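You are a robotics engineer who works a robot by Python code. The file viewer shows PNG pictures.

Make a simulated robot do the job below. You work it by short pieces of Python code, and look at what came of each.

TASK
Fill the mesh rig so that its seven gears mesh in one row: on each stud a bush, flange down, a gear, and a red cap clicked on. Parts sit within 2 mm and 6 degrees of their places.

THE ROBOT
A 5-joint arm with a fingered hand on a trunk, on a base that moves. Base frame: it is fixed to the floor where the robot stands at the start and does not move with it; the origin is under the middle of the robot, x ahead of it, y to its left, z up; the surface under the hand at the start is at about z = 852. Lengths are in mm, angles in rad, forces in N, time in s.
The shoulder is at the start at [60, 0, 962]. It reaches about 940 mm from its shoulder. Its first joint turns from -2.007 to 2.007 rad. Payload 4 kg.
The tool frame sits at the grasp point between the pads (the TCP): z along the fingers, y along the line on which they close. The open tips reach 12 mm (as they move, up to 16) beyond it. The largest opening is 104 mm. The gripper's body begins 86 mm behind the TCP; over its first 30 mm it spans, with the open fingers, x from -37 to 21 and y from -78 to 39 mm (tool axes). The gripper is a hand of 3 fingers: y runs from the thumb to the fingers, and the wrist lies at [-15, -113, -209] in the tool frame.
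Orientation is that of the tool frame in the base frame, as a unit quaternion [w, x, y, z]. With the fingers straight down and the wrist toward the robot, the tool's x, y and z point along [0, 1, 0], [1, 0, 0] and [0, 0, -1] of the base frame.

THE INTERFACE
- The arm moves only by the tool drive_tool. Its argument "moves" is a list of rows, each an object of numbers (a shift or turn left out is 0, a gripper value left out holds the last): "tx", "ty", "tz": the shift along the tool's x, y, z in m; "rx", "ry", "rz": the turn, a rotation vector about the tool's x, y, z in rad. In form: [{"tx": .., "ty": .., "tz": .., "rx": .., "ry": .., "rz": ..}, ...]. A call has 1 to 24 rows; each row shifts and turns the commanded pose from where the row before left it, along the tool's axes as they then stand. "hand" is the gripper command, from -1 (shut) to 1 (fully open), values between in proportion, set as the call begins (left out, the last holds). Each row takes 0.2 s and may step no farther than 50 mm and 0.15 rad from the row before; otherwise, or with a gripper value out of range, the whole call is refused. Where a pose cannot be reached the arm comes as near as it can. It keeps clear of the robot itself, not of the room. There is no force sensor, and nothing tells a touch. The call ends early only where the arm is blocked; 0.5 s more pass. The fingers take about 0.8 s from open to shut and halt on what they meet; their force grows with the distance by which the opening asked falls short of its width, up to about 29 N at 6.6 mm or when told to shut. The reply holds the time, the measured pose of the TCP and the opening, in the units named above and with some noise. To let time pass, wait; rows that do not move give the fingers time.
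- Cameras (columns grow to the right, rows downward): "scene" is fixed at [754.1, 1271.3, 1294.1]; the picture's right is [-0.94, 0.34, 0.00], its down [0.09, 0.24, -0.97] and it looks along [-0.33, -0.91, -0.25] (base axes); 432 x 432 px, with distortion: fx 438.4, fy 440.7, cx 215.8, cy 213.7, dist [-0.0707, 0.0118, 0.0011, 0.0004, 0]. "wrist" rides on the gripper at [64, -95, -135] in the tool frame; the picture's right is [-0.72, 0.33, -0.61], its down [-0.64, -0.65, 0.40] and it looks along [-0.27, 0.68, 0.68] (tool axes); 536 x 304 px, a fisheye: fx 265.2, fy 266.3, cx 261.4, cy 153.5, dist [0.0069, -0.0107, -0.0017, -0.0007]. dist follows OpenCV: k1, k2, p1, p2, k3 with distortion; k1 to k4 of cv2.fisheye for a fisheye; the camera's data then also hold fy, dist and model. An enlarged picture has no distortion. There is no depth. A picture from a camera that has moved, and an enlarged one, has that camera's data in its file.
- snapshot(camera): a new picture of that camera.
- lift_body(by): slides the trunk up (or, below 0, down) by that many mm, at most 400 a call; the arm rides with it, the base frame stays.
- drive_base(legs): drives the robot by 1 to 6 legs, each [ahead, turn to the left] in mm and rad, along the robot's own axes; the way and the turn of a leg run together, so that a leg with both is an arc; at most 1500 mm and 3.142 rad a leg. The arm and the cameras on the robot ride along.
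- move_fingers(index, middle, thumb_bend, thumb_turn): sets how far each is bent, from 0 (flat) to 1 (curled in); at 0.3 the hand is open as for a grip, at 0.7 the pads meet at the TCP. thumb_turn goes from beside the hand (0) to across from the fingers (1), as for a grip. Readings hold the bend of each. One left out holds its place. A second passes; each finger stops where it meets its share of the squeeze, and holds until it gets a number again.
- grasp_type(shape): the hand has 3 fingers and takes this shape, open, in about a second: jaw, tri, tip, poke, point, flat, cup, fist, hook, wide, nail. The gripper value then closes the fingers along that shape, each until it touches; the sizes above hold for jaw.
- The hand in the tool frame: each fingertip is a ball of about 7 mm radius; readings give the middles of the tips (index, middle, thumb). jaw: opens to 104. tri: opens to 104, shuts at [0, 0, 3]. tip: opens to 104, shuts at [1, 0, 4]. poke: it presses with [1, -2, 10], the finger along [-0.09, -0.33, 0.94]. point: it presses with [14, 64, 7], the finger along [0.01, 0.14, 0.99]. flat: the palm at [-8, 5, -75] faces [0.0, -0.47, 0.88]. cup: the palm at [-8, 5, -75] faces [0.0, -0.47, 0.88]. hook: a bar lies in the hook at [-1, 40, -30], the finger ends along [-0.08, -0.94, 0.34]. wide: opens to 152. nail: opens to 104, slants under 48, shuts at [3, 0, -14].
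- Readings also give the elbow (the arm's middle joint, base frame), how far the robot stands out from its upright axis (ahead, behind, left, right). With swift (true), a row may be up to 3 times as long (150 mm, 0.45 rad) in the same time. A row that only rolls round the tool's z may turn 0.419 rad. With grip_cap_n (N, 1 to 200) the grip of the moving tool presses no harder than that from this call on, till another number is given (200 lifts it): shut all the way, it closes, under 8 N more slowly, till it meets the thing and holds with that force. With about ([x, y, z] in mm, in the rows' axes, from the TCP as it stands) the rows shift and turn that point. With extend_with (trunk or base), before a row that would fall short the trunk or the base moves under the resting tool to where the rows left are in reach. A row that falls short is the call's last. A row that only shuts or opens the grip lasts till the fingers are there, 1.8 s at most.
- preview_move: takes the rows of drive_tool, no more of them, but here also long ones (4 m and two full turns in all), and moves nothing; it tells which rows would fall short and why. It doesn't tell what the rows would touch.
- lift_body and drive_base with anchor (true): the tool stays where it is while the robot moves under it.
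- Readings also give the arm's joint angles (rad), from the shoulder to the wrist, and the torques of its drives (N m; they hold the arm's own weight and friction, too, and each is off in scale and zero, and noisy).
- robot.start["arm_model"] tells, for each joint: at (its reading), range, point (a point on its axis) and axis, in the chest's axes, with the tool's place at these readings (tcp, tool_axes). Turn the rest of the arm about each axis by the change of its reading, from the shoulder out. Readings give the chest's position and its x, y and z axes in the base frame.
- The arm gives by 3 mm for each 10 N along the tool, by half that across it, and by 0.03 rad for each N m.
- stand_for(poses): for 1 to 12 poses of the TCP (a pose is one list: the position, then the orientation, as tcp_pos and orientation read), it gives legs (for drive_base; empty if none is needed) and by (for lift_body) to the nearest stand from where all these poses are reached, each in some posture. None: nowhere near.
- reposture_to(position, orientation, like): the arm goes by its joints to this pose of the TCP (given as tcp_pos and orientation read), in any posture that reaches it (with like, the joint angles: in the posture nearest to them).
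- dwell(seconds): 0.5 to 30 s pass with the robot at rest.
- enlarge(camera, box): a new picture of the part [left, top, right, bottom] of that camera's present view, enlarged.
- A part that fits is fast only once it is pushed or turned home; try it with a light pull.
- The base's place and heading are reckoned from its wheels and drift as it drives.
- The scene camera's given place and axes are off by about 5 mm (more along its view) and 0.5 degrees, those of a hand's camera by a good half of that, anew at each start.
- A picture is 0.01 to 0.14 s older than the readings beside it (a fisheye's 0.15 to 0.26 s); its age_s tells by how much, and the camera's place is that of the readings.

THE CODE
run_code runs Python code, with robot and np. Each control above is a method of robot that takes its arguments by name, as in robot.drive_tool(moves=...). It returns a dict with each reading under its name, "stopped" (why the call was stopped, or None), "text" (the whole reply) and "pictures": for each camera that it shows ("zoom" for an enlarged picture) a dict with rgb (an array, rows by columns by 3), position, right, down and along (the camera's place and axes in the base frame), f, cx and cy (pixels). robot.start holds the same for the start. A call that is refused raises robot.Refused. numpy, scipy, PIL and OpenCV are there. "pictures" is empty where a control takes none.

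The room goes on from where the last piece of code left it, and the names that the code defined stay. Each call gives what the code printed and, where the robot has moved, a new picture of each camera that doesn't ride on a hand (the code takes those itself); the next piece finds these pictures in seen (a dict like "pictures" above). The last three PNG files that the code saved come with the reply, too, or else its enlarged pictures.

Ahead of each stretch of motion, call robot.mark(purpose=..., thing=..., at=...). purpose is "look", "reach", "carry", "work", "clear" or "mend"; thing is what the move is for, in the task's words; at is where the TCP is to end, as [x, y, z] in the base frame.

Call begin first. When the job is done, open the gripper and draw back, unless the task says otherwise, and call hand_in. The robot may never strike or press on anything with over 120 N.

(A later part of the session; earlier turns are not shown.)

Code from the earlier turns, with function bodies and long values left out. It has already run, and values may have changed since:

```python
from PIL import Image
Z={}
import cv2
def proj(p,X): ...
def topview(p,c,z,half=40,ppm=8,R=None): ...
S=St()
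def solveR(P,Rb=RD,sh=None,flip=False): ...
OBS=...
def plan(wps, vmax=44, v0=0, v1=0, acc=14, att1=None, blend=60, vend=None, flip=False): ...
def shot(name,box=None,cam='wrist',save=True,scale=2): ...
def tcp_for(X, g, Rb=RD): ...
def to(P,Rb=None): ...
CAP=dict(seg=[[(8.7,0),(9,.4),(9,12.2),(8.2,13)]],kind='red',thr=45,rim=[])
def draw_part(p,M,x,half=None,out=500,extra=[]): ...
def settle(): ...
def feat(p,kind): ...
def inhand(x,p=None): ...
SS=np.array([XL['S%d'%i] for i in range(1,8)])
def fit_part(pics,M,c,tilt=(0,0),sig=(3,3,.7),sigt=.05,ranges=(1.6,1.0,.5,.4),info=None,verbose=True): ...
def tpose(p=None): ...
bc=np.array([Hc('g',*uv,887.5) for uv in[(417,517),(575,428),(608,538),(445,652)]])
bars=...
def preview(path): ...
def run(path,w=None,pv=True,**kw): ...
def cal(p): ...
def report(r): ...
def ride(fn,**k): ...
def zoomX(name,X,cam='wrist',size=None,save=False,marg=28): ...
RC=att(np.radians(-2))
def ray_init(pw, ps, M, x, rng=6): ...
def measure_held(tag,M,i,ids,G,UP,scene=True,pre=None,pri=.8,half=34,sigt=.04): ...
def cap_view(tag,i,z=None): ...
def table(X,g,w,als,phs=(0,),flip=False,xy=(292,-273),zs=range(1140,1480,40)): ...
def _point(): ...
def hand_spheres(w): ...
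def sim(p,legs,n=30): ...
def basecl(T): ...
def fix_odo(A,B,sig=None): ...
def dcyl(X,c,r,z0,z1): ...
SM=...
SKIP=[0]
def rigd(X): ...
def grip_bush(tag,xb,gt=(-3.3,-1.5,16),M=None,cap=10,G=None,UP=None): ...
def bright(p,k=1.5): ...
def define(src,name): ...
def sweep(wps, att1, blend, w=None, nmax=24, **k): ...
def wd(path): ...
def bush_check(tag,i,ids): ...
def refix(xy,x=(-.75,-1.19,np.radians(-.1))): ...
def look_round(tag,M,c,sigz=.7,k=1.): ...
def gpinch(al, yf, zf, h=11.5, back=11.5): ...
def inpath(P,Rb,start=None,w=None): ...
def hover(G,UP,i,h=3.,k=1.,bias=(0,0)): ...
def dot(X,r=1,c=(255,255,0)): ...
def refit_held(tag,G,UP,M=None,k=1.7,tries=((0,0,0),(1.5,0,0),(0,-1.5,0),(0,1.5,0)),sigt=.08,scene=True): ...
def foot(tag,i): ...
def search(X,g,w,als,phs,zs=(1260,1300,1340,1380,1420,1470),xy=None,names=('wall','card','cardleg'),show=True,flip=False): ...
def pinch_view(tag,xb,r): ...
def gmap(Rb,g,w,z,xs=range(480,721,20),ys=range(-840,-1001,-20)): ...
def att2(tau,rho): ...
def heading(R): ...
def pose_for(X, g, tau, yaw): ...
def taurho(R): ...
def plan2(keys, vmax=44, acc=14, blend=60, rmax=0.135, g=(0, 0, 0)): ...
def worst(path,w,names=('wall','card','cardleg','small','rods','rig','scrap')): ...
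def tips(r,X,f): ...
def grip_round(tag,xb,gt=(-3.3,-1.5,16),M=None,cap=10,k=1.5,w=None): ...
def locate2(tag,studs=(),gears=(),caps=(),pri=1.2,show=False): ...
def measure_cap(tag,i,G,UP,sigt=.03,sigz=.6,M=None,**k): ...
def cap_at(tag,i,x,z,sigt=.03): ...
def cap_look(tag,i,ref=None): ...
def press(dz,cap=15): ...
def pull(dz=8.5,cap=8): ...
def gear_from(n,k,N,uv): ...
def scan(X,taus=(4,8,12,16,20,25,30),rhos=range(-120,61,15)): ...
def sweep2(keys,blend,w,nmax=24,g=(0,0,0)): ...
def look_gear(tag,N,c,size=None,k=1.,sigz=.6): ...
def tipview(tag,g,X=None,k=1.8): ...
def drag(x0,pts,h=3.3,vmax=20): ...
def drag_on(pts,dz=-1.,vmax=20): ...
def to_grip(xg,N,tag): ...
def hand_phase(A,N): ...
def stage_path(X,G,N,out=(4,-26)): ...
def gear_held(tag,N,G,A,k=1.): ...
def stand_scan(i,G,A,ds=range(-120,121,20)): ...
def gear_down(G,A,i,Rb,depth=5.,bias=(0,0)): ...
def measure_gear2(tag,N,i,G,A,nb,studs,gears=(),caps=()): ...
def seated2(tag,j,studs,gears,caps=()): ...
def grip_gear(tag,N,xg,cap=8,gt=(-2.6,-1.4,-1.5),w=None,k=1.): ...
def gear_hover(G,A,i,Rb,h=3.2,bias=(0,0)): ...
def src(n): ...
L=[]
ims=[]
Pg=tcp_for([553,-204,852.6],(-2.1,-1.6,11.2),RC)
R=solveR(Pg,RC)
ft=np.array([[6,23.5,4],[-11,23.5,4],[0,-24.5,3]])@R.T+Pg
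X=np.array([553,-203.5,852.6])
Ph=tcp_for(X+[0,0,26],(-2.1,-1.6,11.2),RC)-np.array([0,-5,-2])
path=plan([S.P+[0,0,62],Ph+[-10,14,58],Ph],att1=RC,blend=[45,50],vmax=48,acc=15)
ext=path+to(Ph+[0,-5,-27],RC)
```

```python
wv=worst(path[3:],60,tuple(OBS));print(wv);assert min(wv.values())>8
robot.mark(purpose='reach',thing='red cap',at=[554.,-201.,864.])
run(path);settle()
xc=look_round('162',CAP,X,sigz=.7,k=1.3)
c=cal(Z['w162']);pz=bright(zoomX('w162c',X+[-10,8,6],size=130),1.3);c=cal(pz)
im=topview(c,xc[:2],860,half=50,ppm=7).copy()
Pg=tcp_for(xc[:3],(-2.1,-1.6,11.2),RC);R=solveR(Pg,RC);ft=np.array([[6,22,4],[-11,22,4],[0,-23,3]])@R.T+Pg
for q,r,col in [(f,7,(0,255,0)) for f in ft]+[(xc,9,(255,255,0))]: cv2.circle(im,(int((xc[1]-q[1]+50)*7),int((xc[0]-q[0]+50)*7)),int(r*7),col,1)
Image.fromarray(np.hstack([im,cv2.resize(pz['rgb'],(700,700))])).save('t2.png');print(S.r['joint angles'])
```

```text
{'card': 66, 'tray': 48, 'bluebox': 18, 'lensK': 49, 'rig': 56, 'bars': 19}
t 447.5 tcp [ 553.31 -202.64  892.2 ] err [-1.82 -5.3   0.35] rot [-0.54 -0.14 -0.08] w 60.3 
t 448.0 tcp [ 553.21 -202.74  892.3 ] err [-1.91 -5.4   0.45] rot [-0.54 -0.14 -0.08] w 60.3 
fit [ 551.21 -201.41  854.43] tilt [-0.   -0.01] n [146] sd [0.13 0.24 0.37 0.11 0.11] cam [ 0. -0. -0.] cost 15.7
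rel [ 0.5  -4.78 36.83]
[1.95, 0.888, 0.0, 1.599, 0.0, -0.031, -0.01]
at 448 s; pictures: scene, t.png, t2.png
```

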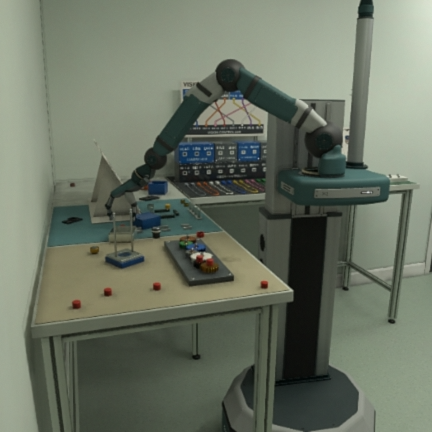

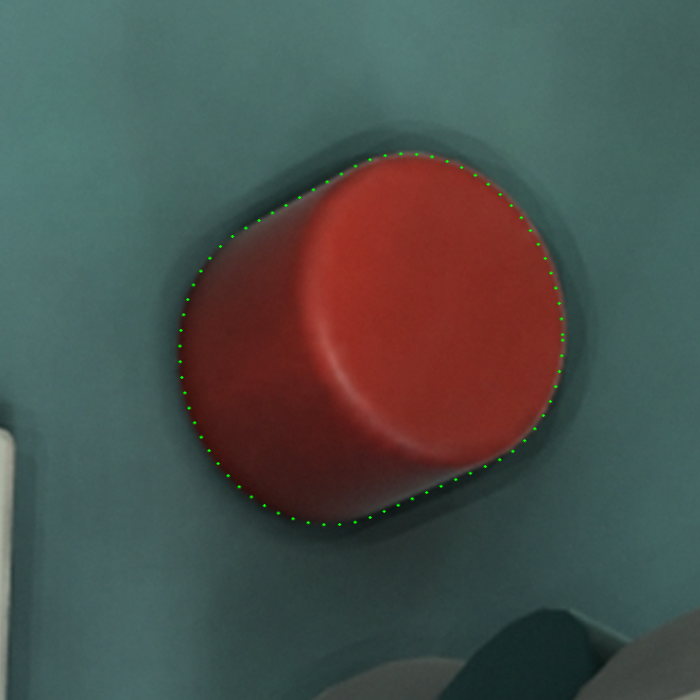

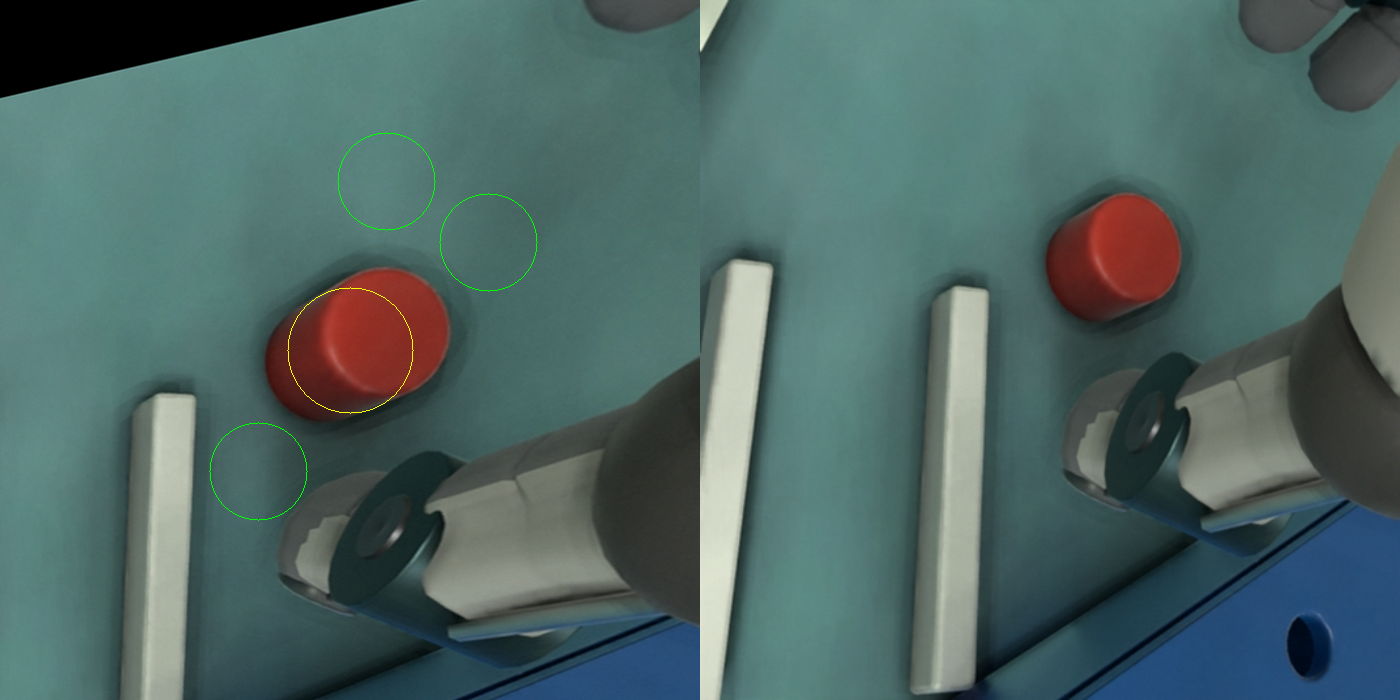

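```python
G,UP=grip_round('163',xc,gt=(-2.1,-1.6,11.2),M=CAP,k=1.3,w=28)
```

```text
[ -0.56   3.2  -25.75]
t 449.4 tcp [ 553.37 -201.33  866.9 ] err [-1.2 -7.2  0.8] rot [-0.39 -0.18 -0.04] w 27.4 
t 450.5 tcp [ 553.27 -201.24  867.  ] err [-1.3 -7.1  0.9] rot [-0.39 -0.18 -0.04] w 9.8 
[0.65, 0.66, 0.67, 1.0] [[6.0, 14.0, 4.4], [-10.4, 13.1, 4.2], [-0.3, -12.2, 3.3]]
fit [ 552.24 -200.83  855.08] tilt [-1.1  -3.14] n [88] sd [0.42 0.55 0.56 1.87 1.49] cam [ 0. -0. -0.] cost 5.3
in hand [-0.67 -2.71 11.06] [-0.02 -0.02 -1.  ]
at 450 s; pictures: scene, t.png
```

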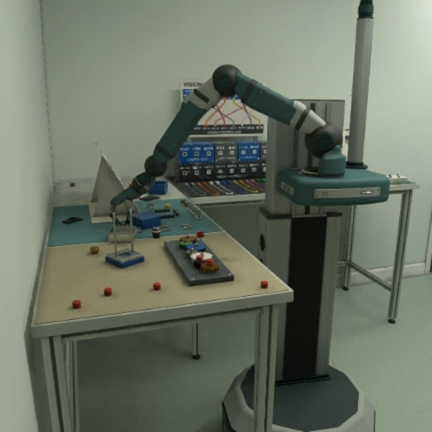

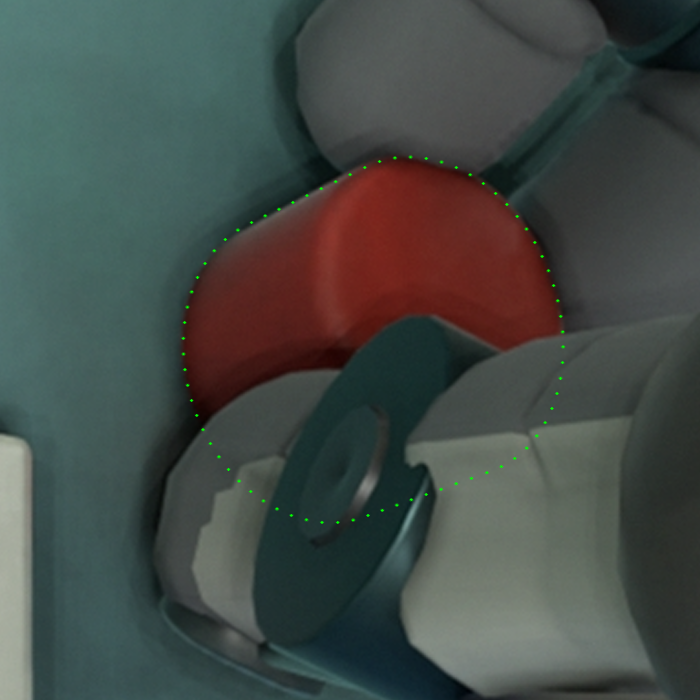

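```python
shot('w164',save=False);p=bright(shot('w164b',[196,166,286,256],save=False),1.3);P,R=tpose(p)
x=fit_part([p],CAP,P+R@np.array([-2,-1,11.2]),(0,0),sig=(3,3,.8),ranges=(3,2,1.2,.6,.4));G,UP=inhand(x,p);print(G,UP)
old=[k for k,q in Z.items() if 'rd' in q and k.startswith('w') and k.endswith('b') and q['rgb'].shape[:2]==p['rgb'].shape[:2] and abs(q['f']-p['f'])<5 and (feat(q,'red')[...,0]>45).mean()>.03 and q['rd'].get('opening',q['rd'].get('gripper',99))<14] if False else []
print(S.r.keys())
cand=[k for k,q in Z.items() if 'rd' in q and k.startswith('w') and abs(q['f']-p['f'])<5 and np.array(q['rd']['fingertips'])[2,1]>-16 and (feat(q,'red')[...,0]>45).mean()>.03]
print([(k,Z[k]['rd']['fingertips']) for k in cand[-14:]])
Image.fromarray(draw_part(p,CAP,x,out=700)).save('t.png')
```

```text
fit [ 552.27 -200.86  855.08] tilt [-1.33 -3.4 ] n [87] sd [0.42 0.54 0.55 1.91 1.51] cam [ 0. -0. -0.] cost 5.3
[-0.67 -2.67 11.06] [-0.02 -0.02 -1.  ]
dict_keys(['stopped', 'text', 'time_s', 'tcp_pos', 'orientation', 'width', 'shape', 'bend', 'fingertips', 'joint angles', 'joint torques', 'elbow', "joints allow a turn about the tool's z of", 'trunk travel left (down, up)', 'robot x, y, heading', 'stands out', 'chest position', 'chest axes', 'pictures', 'odo'])
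[('w71b', [[5.4, 9.1, 4.4], [-11.5, 8.8, 4.3], [0.1, -15.1, 3.2]]), ('w71d', [[5.4, 9.1, 4.4], [-11.5, 8.8, 4.3], [0.1, -15.1, 3.2]]), ('w76b', [[6.5, 8.3, 3.1], [-10.5, 7.1, 4.2], [-0.2, -13.6, 1.6]]), ('w98b', [[6.1, 7.9, 3.6], [-10.8, 10.4, 3.7], [-0.6, -11.7, 3.1]]), ('w99b', [[6.7, 4.8, 2.9], [-12.1, 9.3, 4.1], [0.3, -8.7, 1.7]]), ('w100b', [[6.6, 4.1, 3.4], [-12.1, 9.3, 4.1], [0.3, -8.7, 1.7]]), ('w103b', [[6.2, 13.2, 3.4], [-11.1, 13.1, 3.9], [0.5, -12.7, 3.2]]), ('w104mb', [[6.1, 11.1, 4.4], [-10.9, 12.0, 3.2], [-0.6, -12.3, 3.6]]), ('w104nb', [[6.1, 11.1, 4.4], [-10.9, 12.0, 3.2], [-0.6, -12.3, 3.6]]), ('w105b', [[6.1, 11.1, 4.4], [-10.6, 11.2, 3.9], [-0.1, -11.5, 3.3]]), ('w106b', [[6.4, 10.0, 2.8], [-11.1, 11.8, 3.2], [-1.0, -11.6, 3.0]]), ('w107b', [[5.5, 12.1, 4.1], [-10.4, 11.9, 3.8], [-0.4, -11.7, 3.2]]), ('w163b', [[6.0, 14.0, 4.4], [-10.4, 13.1, 4.2], [-0.3, -12.2, 3.3]]), ('w164b', [[6.0, 14.0, 4.4], [-10.4, 13.1, 4.2], [-0.3, -12.2, 3.3]])]
at 450 s; pictures: t.png
```

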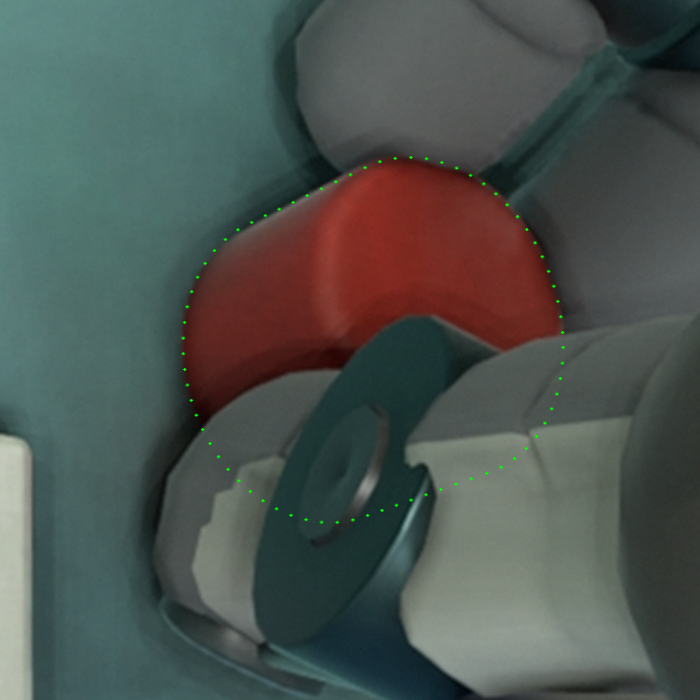

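```python
G=np.array([-3.3,-1,12.]);UP=np.array([0,.0,-1.]);UP=RC.T@np.array([0,0,1.])
Ph=tcp_for([*SS[6,:2],905.],G,RC)-np.array([0.6,-5.7,-.5])
path=plan([S.P+[0,0,75],Ph+[8,-16,28],Ph],att1=RC,blend=[45,40],vmax=48,acc=15)
wv=worst(path[2:],16,tuple(OBS));print(len(path),wd(path),wv)
robot.mark(purpose='carry',thing='red cap',at=[float(v) for v in (*SS[6,:2],898.)])
run(path);r=robot.dwell(seconds=.8);report(r);print(r['fingertips'])
SKIP[0]=7
x,G,UP=measure_cap('165',7,G,UP,studs=[4,5,6],gears=[5,6],caps=[1,2])
```

```text
11 297 {'card': 78, 'tray': 46, 'bluebox': 49, 'lensK': 44, 'rig': 15, 'bars': 62}
t 453.2 tcp [397.93  66.45 917.3 ] err [-0.14 -5.06 -0.23] rot [-0.15 -0.43 -0.52] w 10.4 
t 454.0 tcp [398.02  66.86 917.3 ] err [-0.06 -4.66 -0.23] rot [-0.21 -0.19 -0.52] w 10.4 
[[5.9, 13.1, 4.2], [-11.1, 12.2, 4.2], [-0.3, -12.2, 3.3]]
gear [397.53 140.57 884.2 ] tilt [ 0.   -0.01] phase 6.09 score 0.92 n [269] of 282 grow 0.05 sd [0.02 0.02 0.01 0.05 0.05 0.03] cost 14.7
gear [415.31 100.36 884.2 ] tilt [-0.   -0.02] phase 18.49 score 0.91 n [202] of 210 grow 0.04 sd [0.02 0.02 0.01 0.05 0.05 0.06] cost 12.0
 camera shift [-0.76 -0.27  0.52] [('stud', 4, 0.06), ('stud', 5, 0.03), ('stud', 6, 0.07), ('gear', 5, 0.17), ('gear', 6, 0.36), ('cap', 1, 0.14), ('cap', 2, 0.12)]
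wrist only [-1.99 -1.65 11.58]
fit [396.4   63.92 905.82] tilt [-1.49  0.06] n [93, 0] sd [0.58 0.44 0.72 1.09 1.33] cam [ 0.02  0.   -0.02] cost 10.2
in hand [-1.59 -2.74 10.24] [ 0.02  0.04 -1.  ] offset [-1.1   1.25 12.55]
at 454 s; pictures: scene, t.png
```

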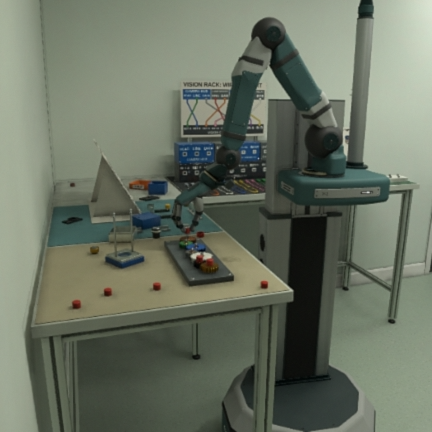

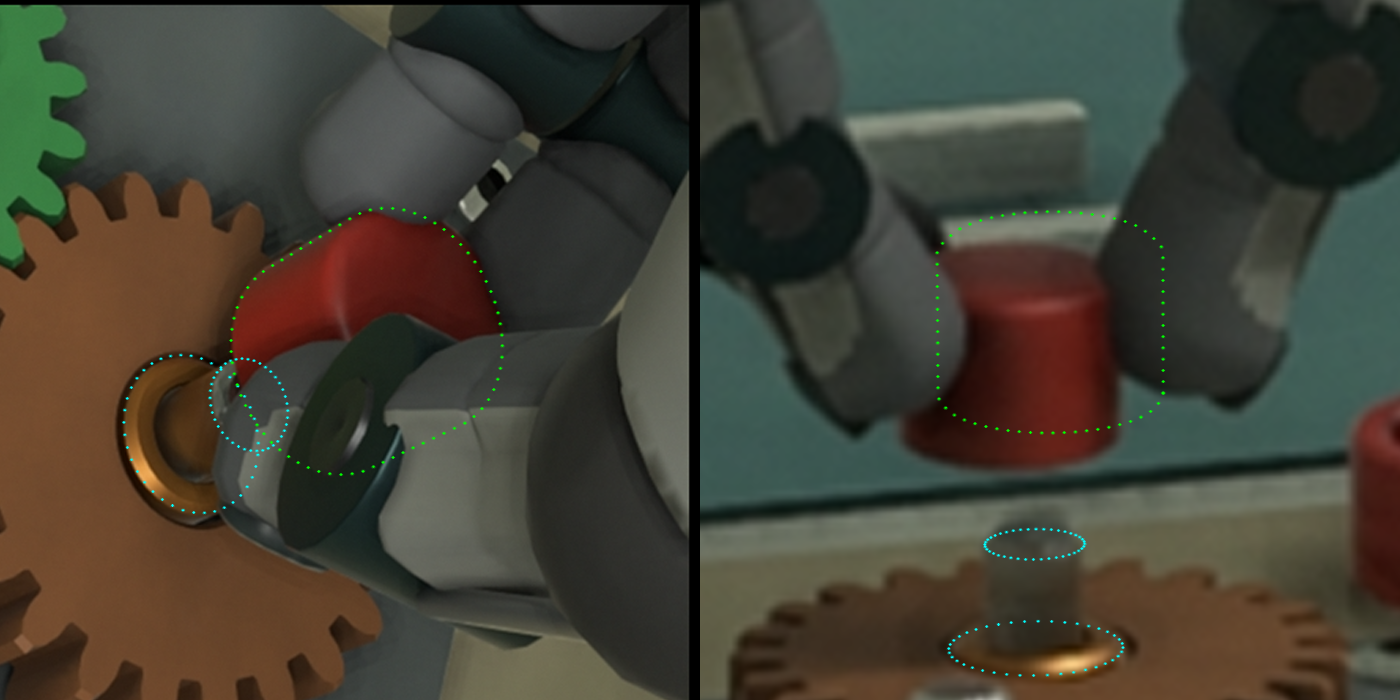

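```python
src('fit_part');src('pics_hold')
x0=x.copy()
x,G,UP=cap_at('165',7,x0,902.8)
```

```text
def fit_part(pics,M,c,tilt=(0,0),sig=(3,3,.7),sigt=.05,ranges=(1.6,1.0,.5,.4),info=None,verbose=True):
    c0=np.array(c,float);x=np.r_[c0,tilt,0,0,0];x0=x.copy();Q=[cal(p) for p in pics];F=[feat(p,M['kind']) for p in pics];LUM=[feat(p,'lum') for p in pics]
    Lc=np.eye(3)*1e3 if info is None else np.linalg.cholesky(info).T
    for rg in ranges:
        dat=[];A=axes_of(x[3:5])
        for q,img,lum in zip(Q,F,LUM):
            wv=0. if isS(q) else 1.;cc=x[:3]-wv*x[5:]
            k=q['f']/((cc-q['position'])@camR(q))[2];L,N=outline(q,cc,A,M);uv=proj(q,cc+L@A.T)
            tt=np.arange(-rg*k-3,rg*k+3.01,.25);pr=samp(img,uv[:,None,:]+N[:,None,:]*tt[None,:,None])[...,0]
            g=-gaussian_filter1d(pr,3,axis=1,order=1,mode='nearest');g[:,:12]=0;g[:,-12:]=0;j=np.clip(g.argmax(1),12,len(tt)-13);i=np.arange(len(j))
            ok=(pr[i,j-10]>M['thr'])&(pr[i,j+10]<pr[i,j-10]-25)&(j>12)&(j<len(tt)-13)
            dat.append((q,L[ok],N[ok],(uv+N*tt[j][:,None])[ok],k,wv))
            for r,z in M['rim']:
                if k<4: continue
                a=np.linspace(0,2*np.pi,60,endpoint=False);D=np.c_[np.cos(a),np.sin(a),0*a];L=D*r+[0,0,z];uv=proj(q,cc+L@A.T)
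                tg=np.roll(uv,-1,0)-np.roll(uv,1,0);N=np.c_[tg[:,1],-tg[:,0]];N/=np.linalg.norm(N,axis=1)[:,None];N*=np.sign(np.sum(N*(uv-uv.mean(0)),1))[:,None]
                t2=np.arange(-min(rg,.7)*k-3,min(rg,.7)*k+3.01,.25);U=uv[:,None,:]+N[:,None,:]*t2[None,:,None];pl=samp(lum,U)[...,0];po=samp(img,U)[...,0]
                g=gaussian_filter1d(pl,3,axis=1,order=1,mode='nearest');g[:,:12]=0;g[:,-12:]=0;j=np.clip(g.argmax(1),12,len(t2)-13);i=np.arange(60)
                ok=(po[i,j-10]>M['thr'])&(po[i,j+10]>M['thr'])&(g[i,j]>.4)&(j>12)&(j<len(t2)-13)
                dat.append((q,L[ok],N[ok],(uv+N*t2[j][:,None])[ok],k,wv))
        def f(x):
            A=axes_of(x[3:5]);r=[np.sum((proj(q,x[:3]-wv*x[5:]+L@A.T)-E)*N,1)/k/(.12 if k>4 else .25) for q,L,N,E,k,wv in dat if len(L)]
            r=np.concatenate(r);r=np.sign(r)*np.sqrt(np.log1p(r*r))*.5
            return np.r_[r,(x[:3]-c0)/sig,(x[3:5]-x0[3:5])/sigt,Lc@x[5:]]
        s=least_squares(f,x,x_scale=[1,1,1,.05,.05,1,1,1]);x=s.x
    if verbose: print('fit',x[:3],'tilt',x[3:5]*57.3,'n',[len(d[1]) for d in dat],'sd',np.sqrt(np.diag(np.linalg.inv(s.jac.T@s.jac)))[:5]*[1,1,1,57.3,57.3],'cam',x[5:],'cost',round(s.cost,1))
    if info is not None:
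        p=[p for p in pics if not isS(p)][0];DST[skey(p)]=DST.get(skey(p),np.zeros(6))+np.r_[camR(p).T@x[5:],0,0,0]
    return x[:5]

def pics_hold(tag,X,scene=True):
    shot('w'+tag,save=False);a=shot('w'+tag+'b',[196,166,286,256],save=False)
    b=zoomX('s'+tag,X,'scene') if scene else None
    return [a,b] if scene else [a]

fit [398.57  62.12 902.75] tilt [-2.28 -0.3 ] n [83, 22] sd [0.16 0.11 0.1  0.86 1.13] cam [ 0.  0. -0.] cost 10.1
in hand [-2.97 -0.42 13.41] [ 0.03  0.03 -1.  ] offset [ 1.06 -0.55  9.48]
at 454 s; pictures: t.png
```

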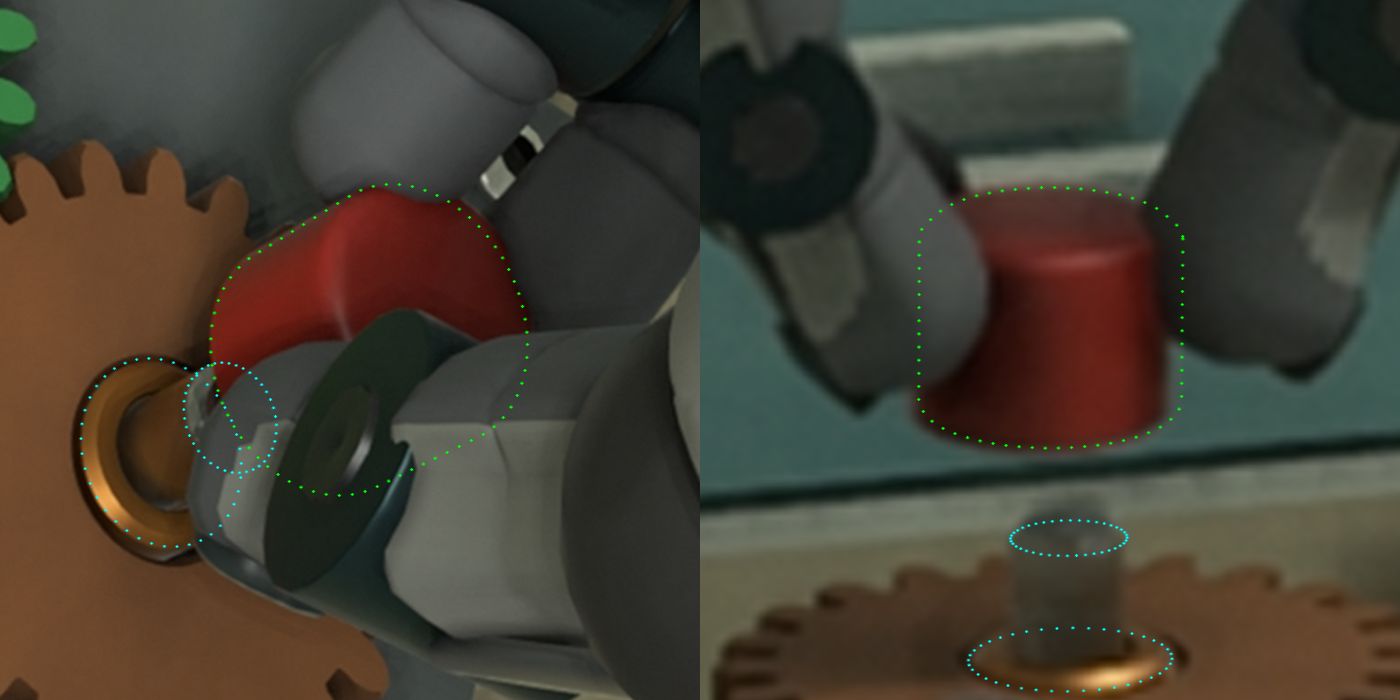

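```python
define('''
def cap_edges(s,i,z):
    # side view: sideways offset of the red cap's lower body and height of its rim against stud i
    q=cal(s);r=q['right'].copy();r[2]=0;r/=np.linalg.norm(r);F=feat(s,'red');c=np.r_[SS[i-1,:2],z]
    v=c-q['position'];v[2]=0;v/=np.linalg.norm(v);r=np.array([v[1],-v[0],0]);t=np.arange(-14,14.01,.05)
    def edge(P,lo):
        pr=samp(F,proj(q,P)[None])[0,:,0];return pr
    zz=np.arange(-5,5.01,.05);pr=edge(c-9*v+zz[:,None]*[0,0,1.],0);g=gaussian_filter1d(pr,6,order=1);zb=z+zz[g.argmax()]
    pr=np.mean([edge(np.r_[c[:2],zb+h]+t[:,None]*r,0) for h in(.5,.9,1.3)],0);g=gaussian_filter1d(pr,6,order=1);a=t[:200][g[:200].argmax()];b=t[-200:][g[-200:].argmin()]
    return r,(a+b)/2,b-a,zb
def cap_fix(tag,i,G,UP,z=None,**k):
    A,d=locate2(tag,**k);pw,ps=pics_hold(tag,SS[i-1]+[0,0,10],True);c,t=predict(G,UP)
    x=fit_part([pw],CAP,c,t,sig=(2,2,.3),sigt=.015,ranges=(2.2,1.2,.6,.4),verbose=False)
    r,o,wd_,zb=cap_edges(ps,i,c[2] if z is None else z);v=x[:3]-cal(pw)['position'];v/=v[2]
    s1=zb-x[2];s2=(o-(x[:3]-SS[i-1])@r)/(v@r);s=.4*s1+.6*s2;x2=x.copy();x2[:3]+=v*s;x2[2]=.75*zb+.25*x2[2]
    g,u=inhand(x2,pw);print('side',round(o,2),'width',round(wd_,1),'rim z',round(zb,2),'slide by z',round(s1,2),'by side',round(s2,2),'| in hand',g,u,'offset',x2[:3]-SS[i-1])
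    Image.fromarray(np.hstack([draw_part(p,CAP,x2,half=24,out=700,extra=[(SS[i-1],4),(np.r_[SS[i-1,:2],BT-.8],7)]) for p in(pw,ps)])).save('t.png');return x2,g,u
''','cap_fix')
print(cap_edges(Z['s165'],7,903.))
G=np.array([-3.4,.2,13.5])
hover(G,UP,7,h=2.5,k=0)
x,G,UP=cap_fix('166',7,G,UP,studs=[4,5,6],gears=[5,6],caps=[1,2])
```

```text
(array([-0.96,  0.28,  0.  ]), np.float64(-1.8499999999998273), np.float64(16.600000000000236), np.float64(902.55))
t 454.9 tcp [397.41  67.14 909.  ] err [ 0.95 -5.46 -2.81] rot [-0.21 -0.19 -0.64] w 10.4 
t 455.4 tcp [397.41  67.14 909.1 ] err [ 0.95 -5.46 -2.71] rot [-0.21 -0.19 -0.64] w 10.4 
gear [398.67 141.12 884.2 ] tilt [ 0.01 -0.01] phase 6.01 score 0.92 n [270] of 282 grow 0.07 sd [0.02 0.02 0.01 0.05 0.05 0.03] cost 15.1
gear [416.41 100.76 884.2 ] tilt [ 0.   -0.01] phase 18.42 score 0.91 n [201] of 210 grow 0.06 sd [0.02 0.02 0.01 0.05 0.05 0.06] cost 13.0
 camera shift [-1.94 -0.73  0.54] [('stud', 5, 0.12), ('stud', 6, 0.09), ('gear', 5, 0.22), ('gear', 6, 0.31), ('cap', 1, 0.34), ('cap', 2, 0.64)]
side -0.15 width 16.7 rim z 895.87 slide by z -1.02 by side -1.39 | in hand [-3.56  0.36 14.46] [ 0.03  0.03 -1.  ] offset [-0.14 -0.62  2.54]
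at 455 s; pictures: scene, t.png
```

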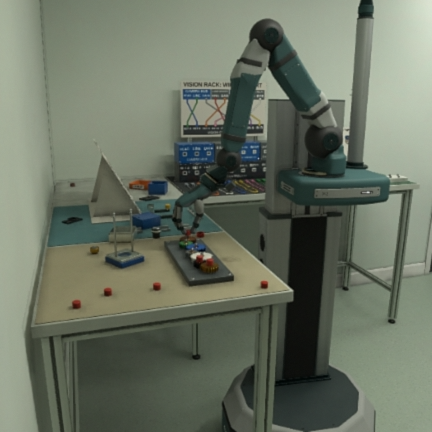

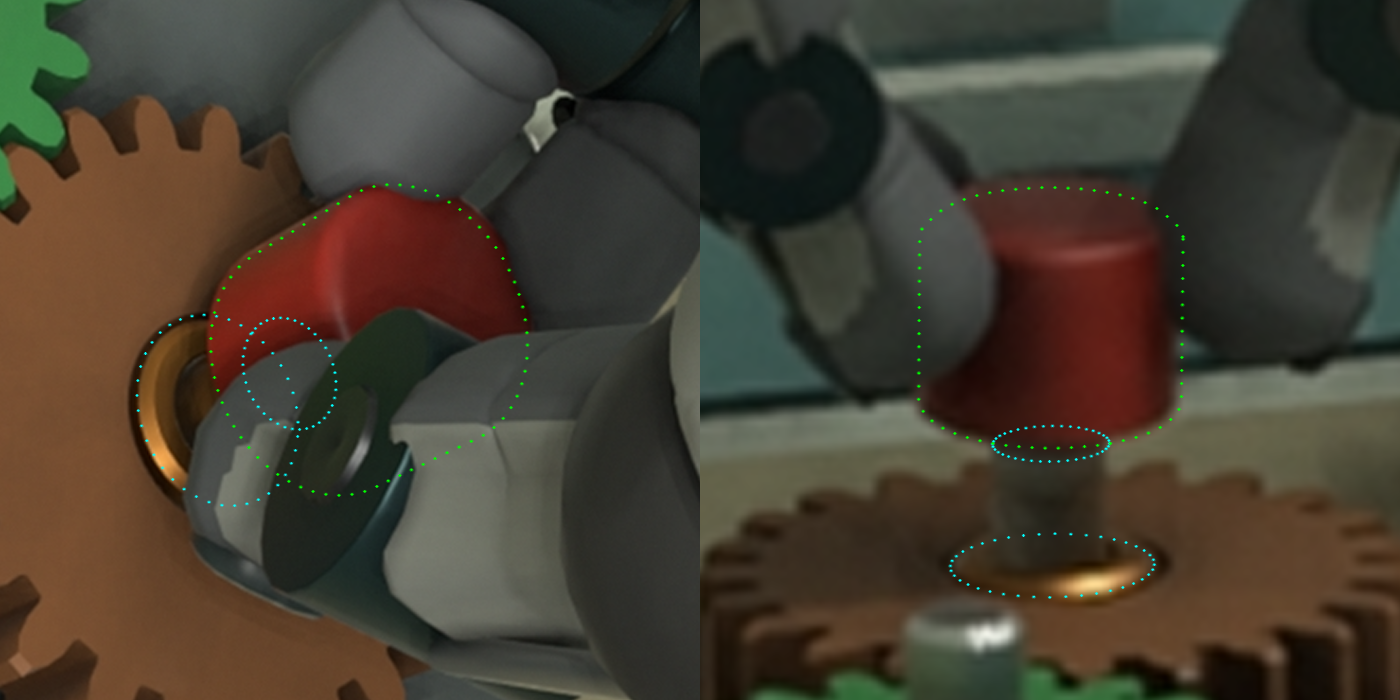

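```python
ref=Z['w166b']
P0=S.P.copy();run([to(P0+[0,.4*min(1,k+1),-d])[0] for k,d in enumerate((1.,2.6,4.4,5.6))],pv=False);settle()
w=cap_look('167',7,ref);print(cap_edges(Z['s167'],7,890.5),S.r['fingertips'],S.r['joint torques'])
```

```text
t 456.7 tcp [396.59  67.71 905.7 ] err [ 0.13 -5.29 -0.51] rot [-0.39 -0.33 -0.28] w 10.2 
t 457.2 tcp [396.7   67.52 905.6 ] err [ 0.23 -5.49 -0.61] rot [-0.39 -0.33 -0.28] w 10.2 
(array([-0.96,  0.28,  0.  ]), np.float64(0.05000000000019966), np.float64(16.600000000000236), np.float64(889.9)) [[5.9, 13.1, 4.2], [-11.3, 12.0, 4.7], [-0.3, -12.2, 3.3]] [0.13, -13.6, 0.06, -1.43, 0.16, -0.63, 0.14]
at 457 s; pictures: scene, t.png
```

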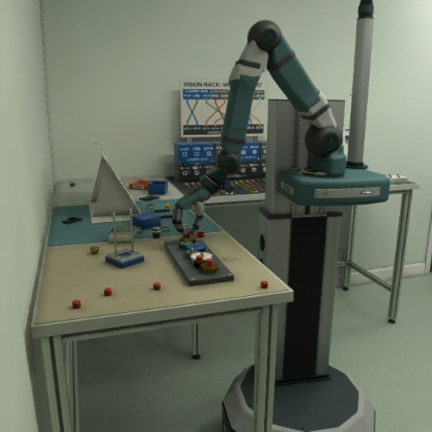

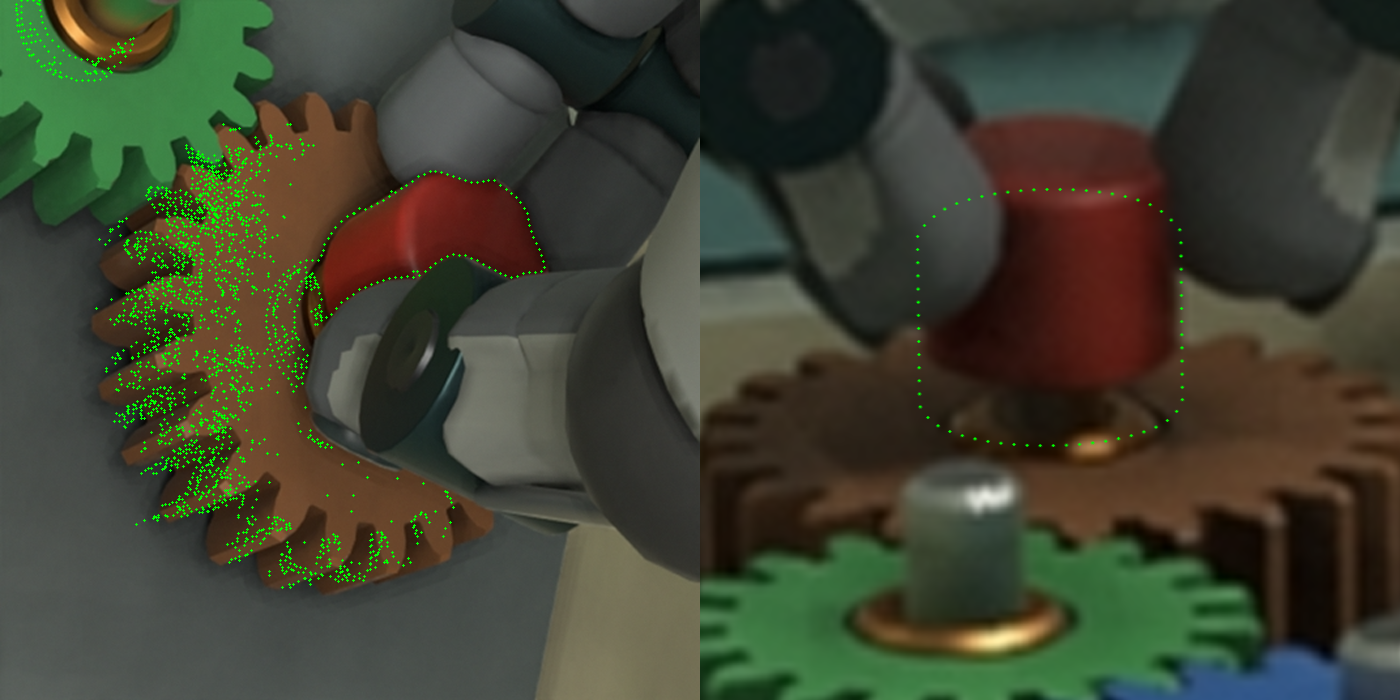

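```python
robot.mark(purpose='work',thing='red cap',at=[float(v) for v in S.P-[0,0,5]])
press(11.6);settle()
w=cap_look('168',7,ref);print(cap_edges(Z['s168'],7,886.5),S.r['fingertips'],S.r['joint torques'])
```

```text
t 458.3 tcp [396.48  68.11 898.2 ] err [ 0.02 -4.89  3.59] rot [-0.24 -0.51 -0.28] w 10.1 
[0.88, -8.82, 0.11, -0.49, 0.16, 0.26, 0.08] [[4.5, 13.9, 4.2], [-11.3, 12.0, 4.7], [-0.3, -12.2, 3.3]]
t 458.8 tcp [396.48  68.11 898.1 ] err [ 0.02 -4.89  3.49] rot [-0.56 -0.49 -0.37] w 10.1 
(array([-0.96,  0.28,  0.  ]), np.float64(1.200000000000216), np.float64(13.900000000000198), np.float64(885.15)) [[4.5, 13.9, 4.2], [-11.3, 12.0, 4.7], [-0.3, -12.2, 3.3]] [0.47, -9.67, -0.03, -0.27, 0.22, 0.33, 0.06]
at 459 s; pictures: scene, t.png
```

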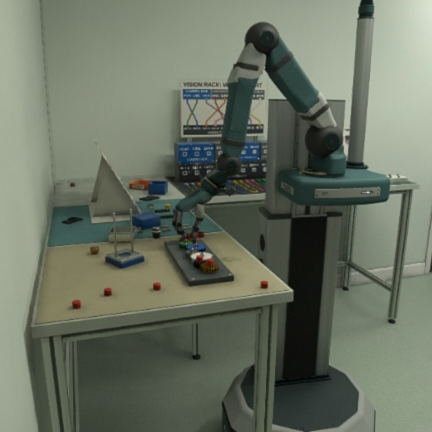

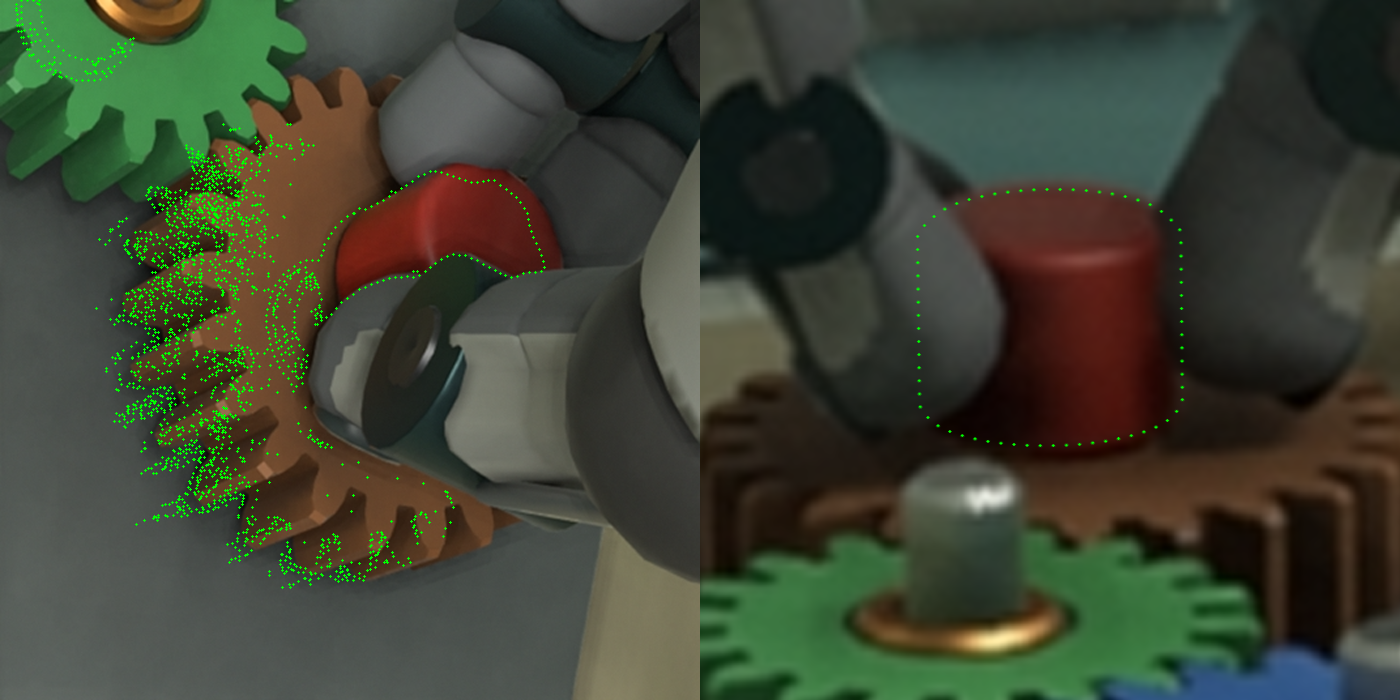

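```python
ref2=w
pull(9);settle()
w=cap_look('169',7,ref2);print(cap_edges(Z['s169'],7,886.5),S.r['fingertips'],S.r['joint torques'])
```

```text
t 459.9 tcp [396.1  67.5 900.5] err [-0.37 -5.5  -3.11] rot [-0.38 -0.17 -0.29] w 9.2 
[-0.51, -15.2, -0.36, -2.39, 0.11, -1.04, 0.29]
t 460.4 tcp [396.39  67.71 900.6 ] err [-0.07 -5.3  -3.01] rot [-0.38 -0.17 -0.29] w 9.1 
(array([-0.96,  0.28,  0.  ]), np.float64(-0.12499999999980282), np.float64(16.550000000000235), np.float64(885.15)) [[6.0, 13.0, 3.6], [-11.3, 13.2, 3.7], [-0.3, -12.2, 3.3]] [0.0, -14.82, -0.08, -2.8, 0.16, -1.18, 0.26]
at 460 s; pictures: scene, t.png
```

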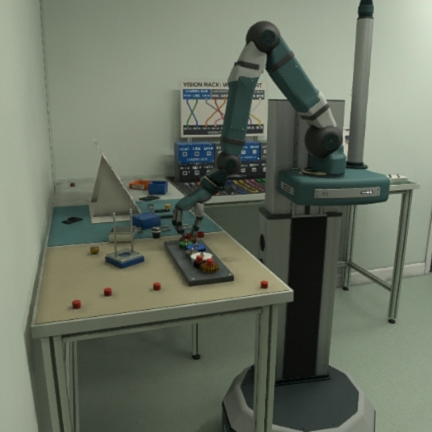

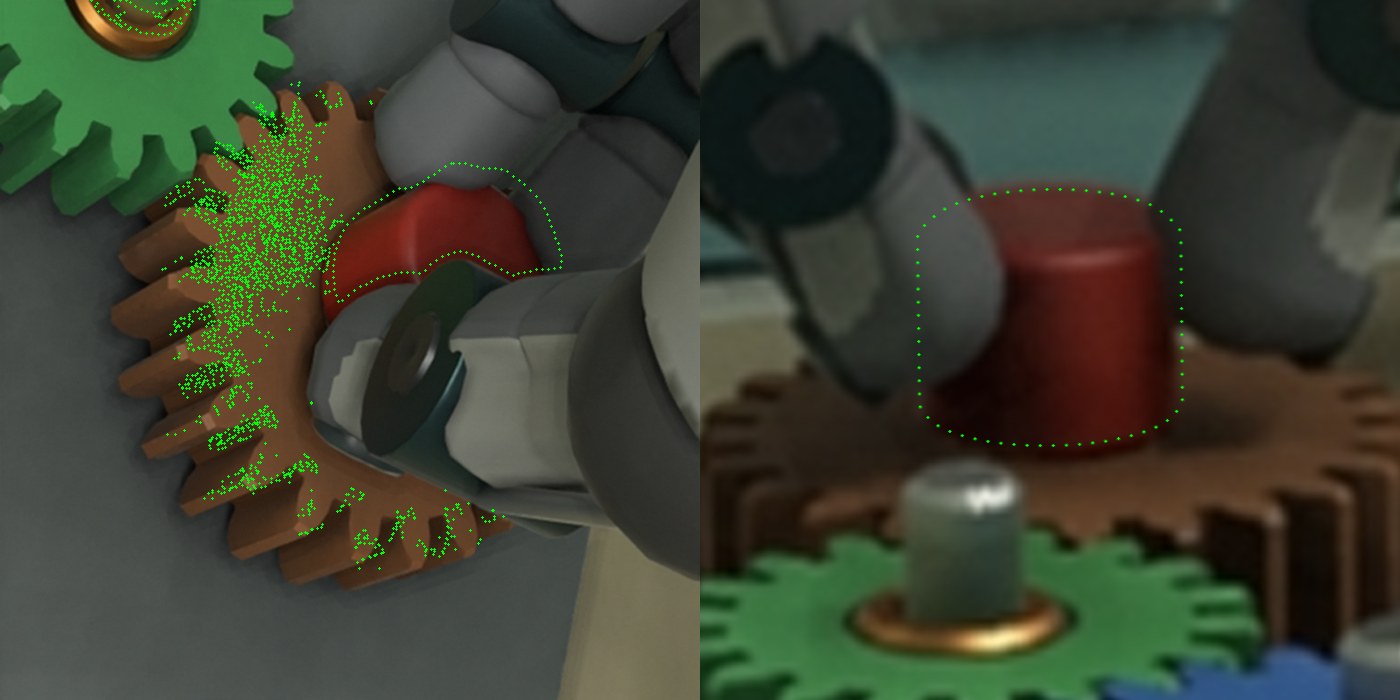

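```python
define('''
def next_cap(tag,i,name,via=(),w=32):
    robot.mark(purpose='clear',thing='red cap',at=[float(v) for v in S.P]);run(stay(1),w=w);RIG[i].add('c');SKIP[0]=0
    X=np.array([*SM[name][0],852.6]);keep=SM.pop(name)
    Ph=tcp_for(X+[0,0,26],(-2.1,-1.6,11.2),RC)-np.array([1,-6,-2.5]);d=Ph-S.P;d[2]=0;d/=np.linalg.norm(d)
    path=plan([S.P+[0,0,46],*via,Ph-10*d+[0,0,50],Ph],att1=RC,blend=[32]+[70]*len(via)+[45],vmax=48,acc=15)
    wv=worst(path[2:],w,tuple(OBS));print(len(path),wd(path),wv);assert min(wv.values(),default=99)>8
    robot.mark(purpose='reach',thing='red cap',at=[float(v) for v in Ph-[0,6,28]]);run(path);settle()
    return look_round(tag,CAP,X,sigz=.7)
def carry_cap(tag,i,via=(),**k):
    G=np.array([-3.4,0,13.]);UP=RC.T@np.array([0,0,1.])
    Ph=tcp_for([*SS[i-1,:2],903.],G,RC)-np.array([0.3,-5.3,-1.]);d=Ph-S.P;d[2]=0;d/=np.linalg.norm(d)
    path=plan([S.P+[0,0,70],*via,Ph-12*d+[0,0,26],Ph],att1=RC,blend=[45]+[70]*len(via)+[35],vmax=48,acc=15)
    SKIP[0]=i;wv=worst(path[2:],16,tuple(OBS));print(len(path),wd(path),wv);assert min(wv.values(),default=99)>5
    robot.mark(purpose='carry',thing='red cap',at=[float(v) for v in (*SS[i-1,:2],898.)])
    run(path);r=robot.dwell(seconds=.8);report(r);print(r['fingertips'])
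    return cap_fix(tag,i,G,UP,**k)
''','capflow')
xc=next_cap('170',7,'cap3')
```

```text
t 461.5 tcp [396.78  68.32 903.9 ] err [ 0.31 -4.68  0.29] rot [-0.46 -0.25 -0.3 ] w 30.5 
11 295 {'rods': 76, 'rig': 42, 'small': 68}
t 464.2 tcp [549.   315.77 890.7 ] err [ 0.47 -6.59 -1.65] rot [-0.28 -0.01 -0.28] w 30.4 
t 464.7 tcp [549.3  315.78 890.6 ] err [ 0.77 -6.58 -1.75] rot [-0.34 -0.1  -0.28] w 30.4 
fit [549.28 314.92 853.36] tilt [ 0.01 -0.01] n [163] sd [0.26 0.07 0.36 0.11 0.11] cam [-0. -0. -0.] cost 12.3
rel [-0.79 -2.54 35.96]
at 465 s; pictures: scene, t.png
```

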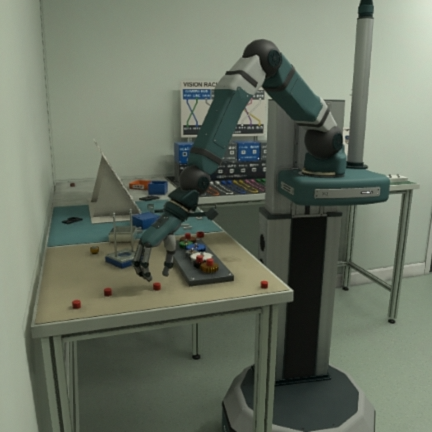

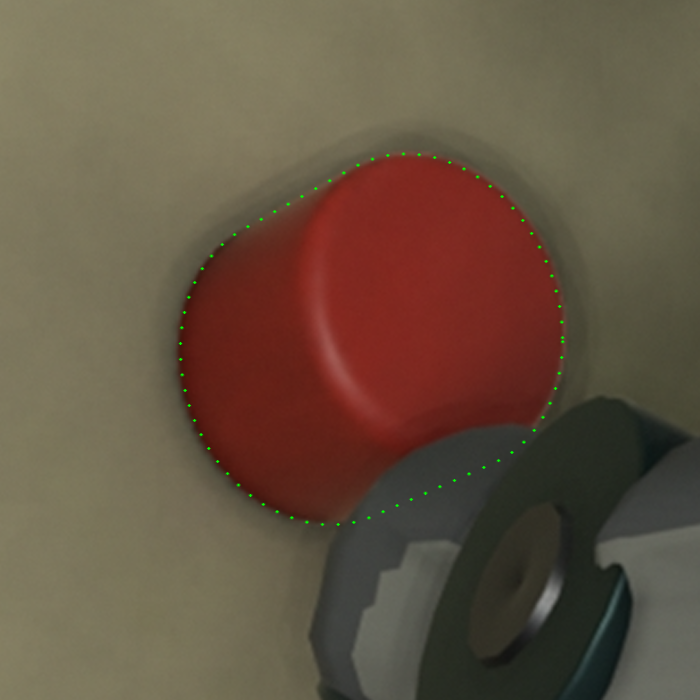

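```python
G,UP=grip_round('171',xc,gt=(-2.1,-1.6,11.2),M=CAP,k=1)
```

```text
[ -0.4    1.12 -24.78]
t 465.9 tcp [549.17 316.68 865.4 ] err [ 1.04 -6.81 -2.17] rot [-0.21  0.08 -0.4 ] w 30.4 
t 467.2 tcp [549.08 316.58 865.6 ] err [ 0.94 -6.91 -1.97] rot [-0.21  0.08 -0.4 ] w 9.0 
[0.65, 0.66, 0.66, 1.0] [[6.2, 13.1, 3.7], [-11.3, 12.2, 3.5], [0.2, -13.2, 2.5]]
fit [547.96 314.81 854.31] tilt [ 0.23 -2.23] n [116] sd [0.62 0.13 0.53 0.89 2.01] cam [ 0. -0. -0.] cost 9.0
in hand [-1.   -2.82 10.19] [ 0.   -0.01 -1.  ]
at 467 s; pictures: scene, t.png
```

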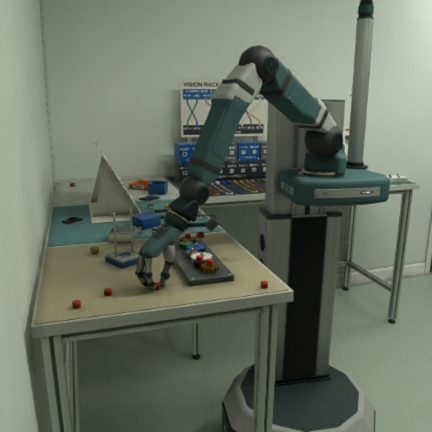

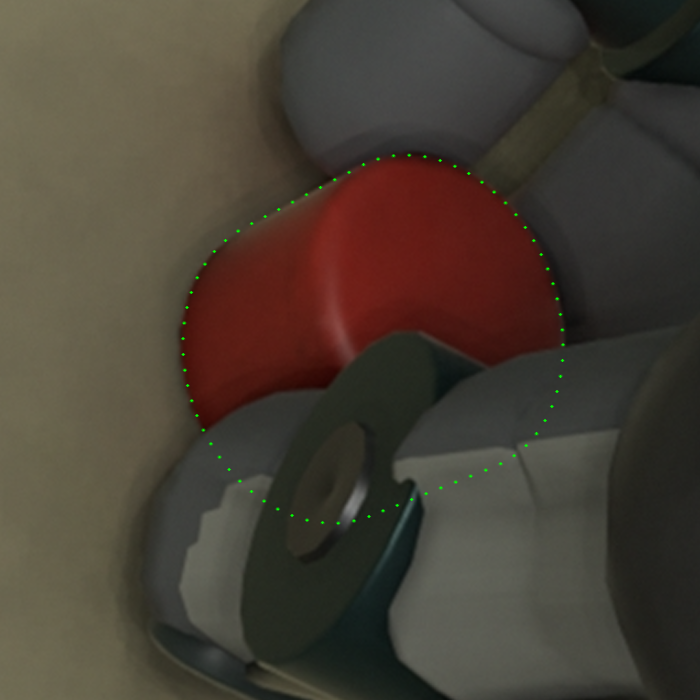

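```python
x,G,UP=carry_cap('172',6,studs=[3,4,5],gears=[4,5],caps=[1,2])
```

```text
10 310 {'rig': 21}
t 469.6 tcp [413.91 103.46 916.1 ] err [-0.11 -5.21 -0.89] rot [-0.46 -0.18 -0.25] w 7.5 
t 470.4 tcp [414.21 103.67 917.3 ] err [ 0.18 -5.    0.31] rot [-0.46 -0.18 -0.25] w 7.5 
[[6.5, 12.5, 4.8], [-11.3, 12.2, 3.5], [-1.2, -11.4, 2.9]]
gear [420.15 177.03 884.2 ] tilt [ 0.   -0.01] phase 15.76 score 0.89 n [183] of 192 grow 0.06 sd [0.02 0.02 0.01 0.06 0.06 0.07] cost 12.4
gear [397.29 142.03 884.2 ] tilt [ 0.01 -0.01] phase 5.96 score 0.92 n [273] of 282 grow 0.05 sd [0.02 0.02 0.01 0.05 0.05 0.03] cost 13.9
 camera shift [-0.66 -1.56  0.75] [('stud', 4, 0.14), ('stud', 5, 0.03), ('gear', 4, 0.48), ('gear', 5, 0.16), ('cap', 1, 0.07), ('cap', 2, 0.43)]
side 4.75 width 17.6 rim z 899.88 slide by z -3.64 by side 6.31 | in hand [-1.94 -2.08 15.07] [ 0.02  0.04 -1.  ] offset [-1.86 -0.84  8.11]
at 470 s; pictures: scene, t.png
```

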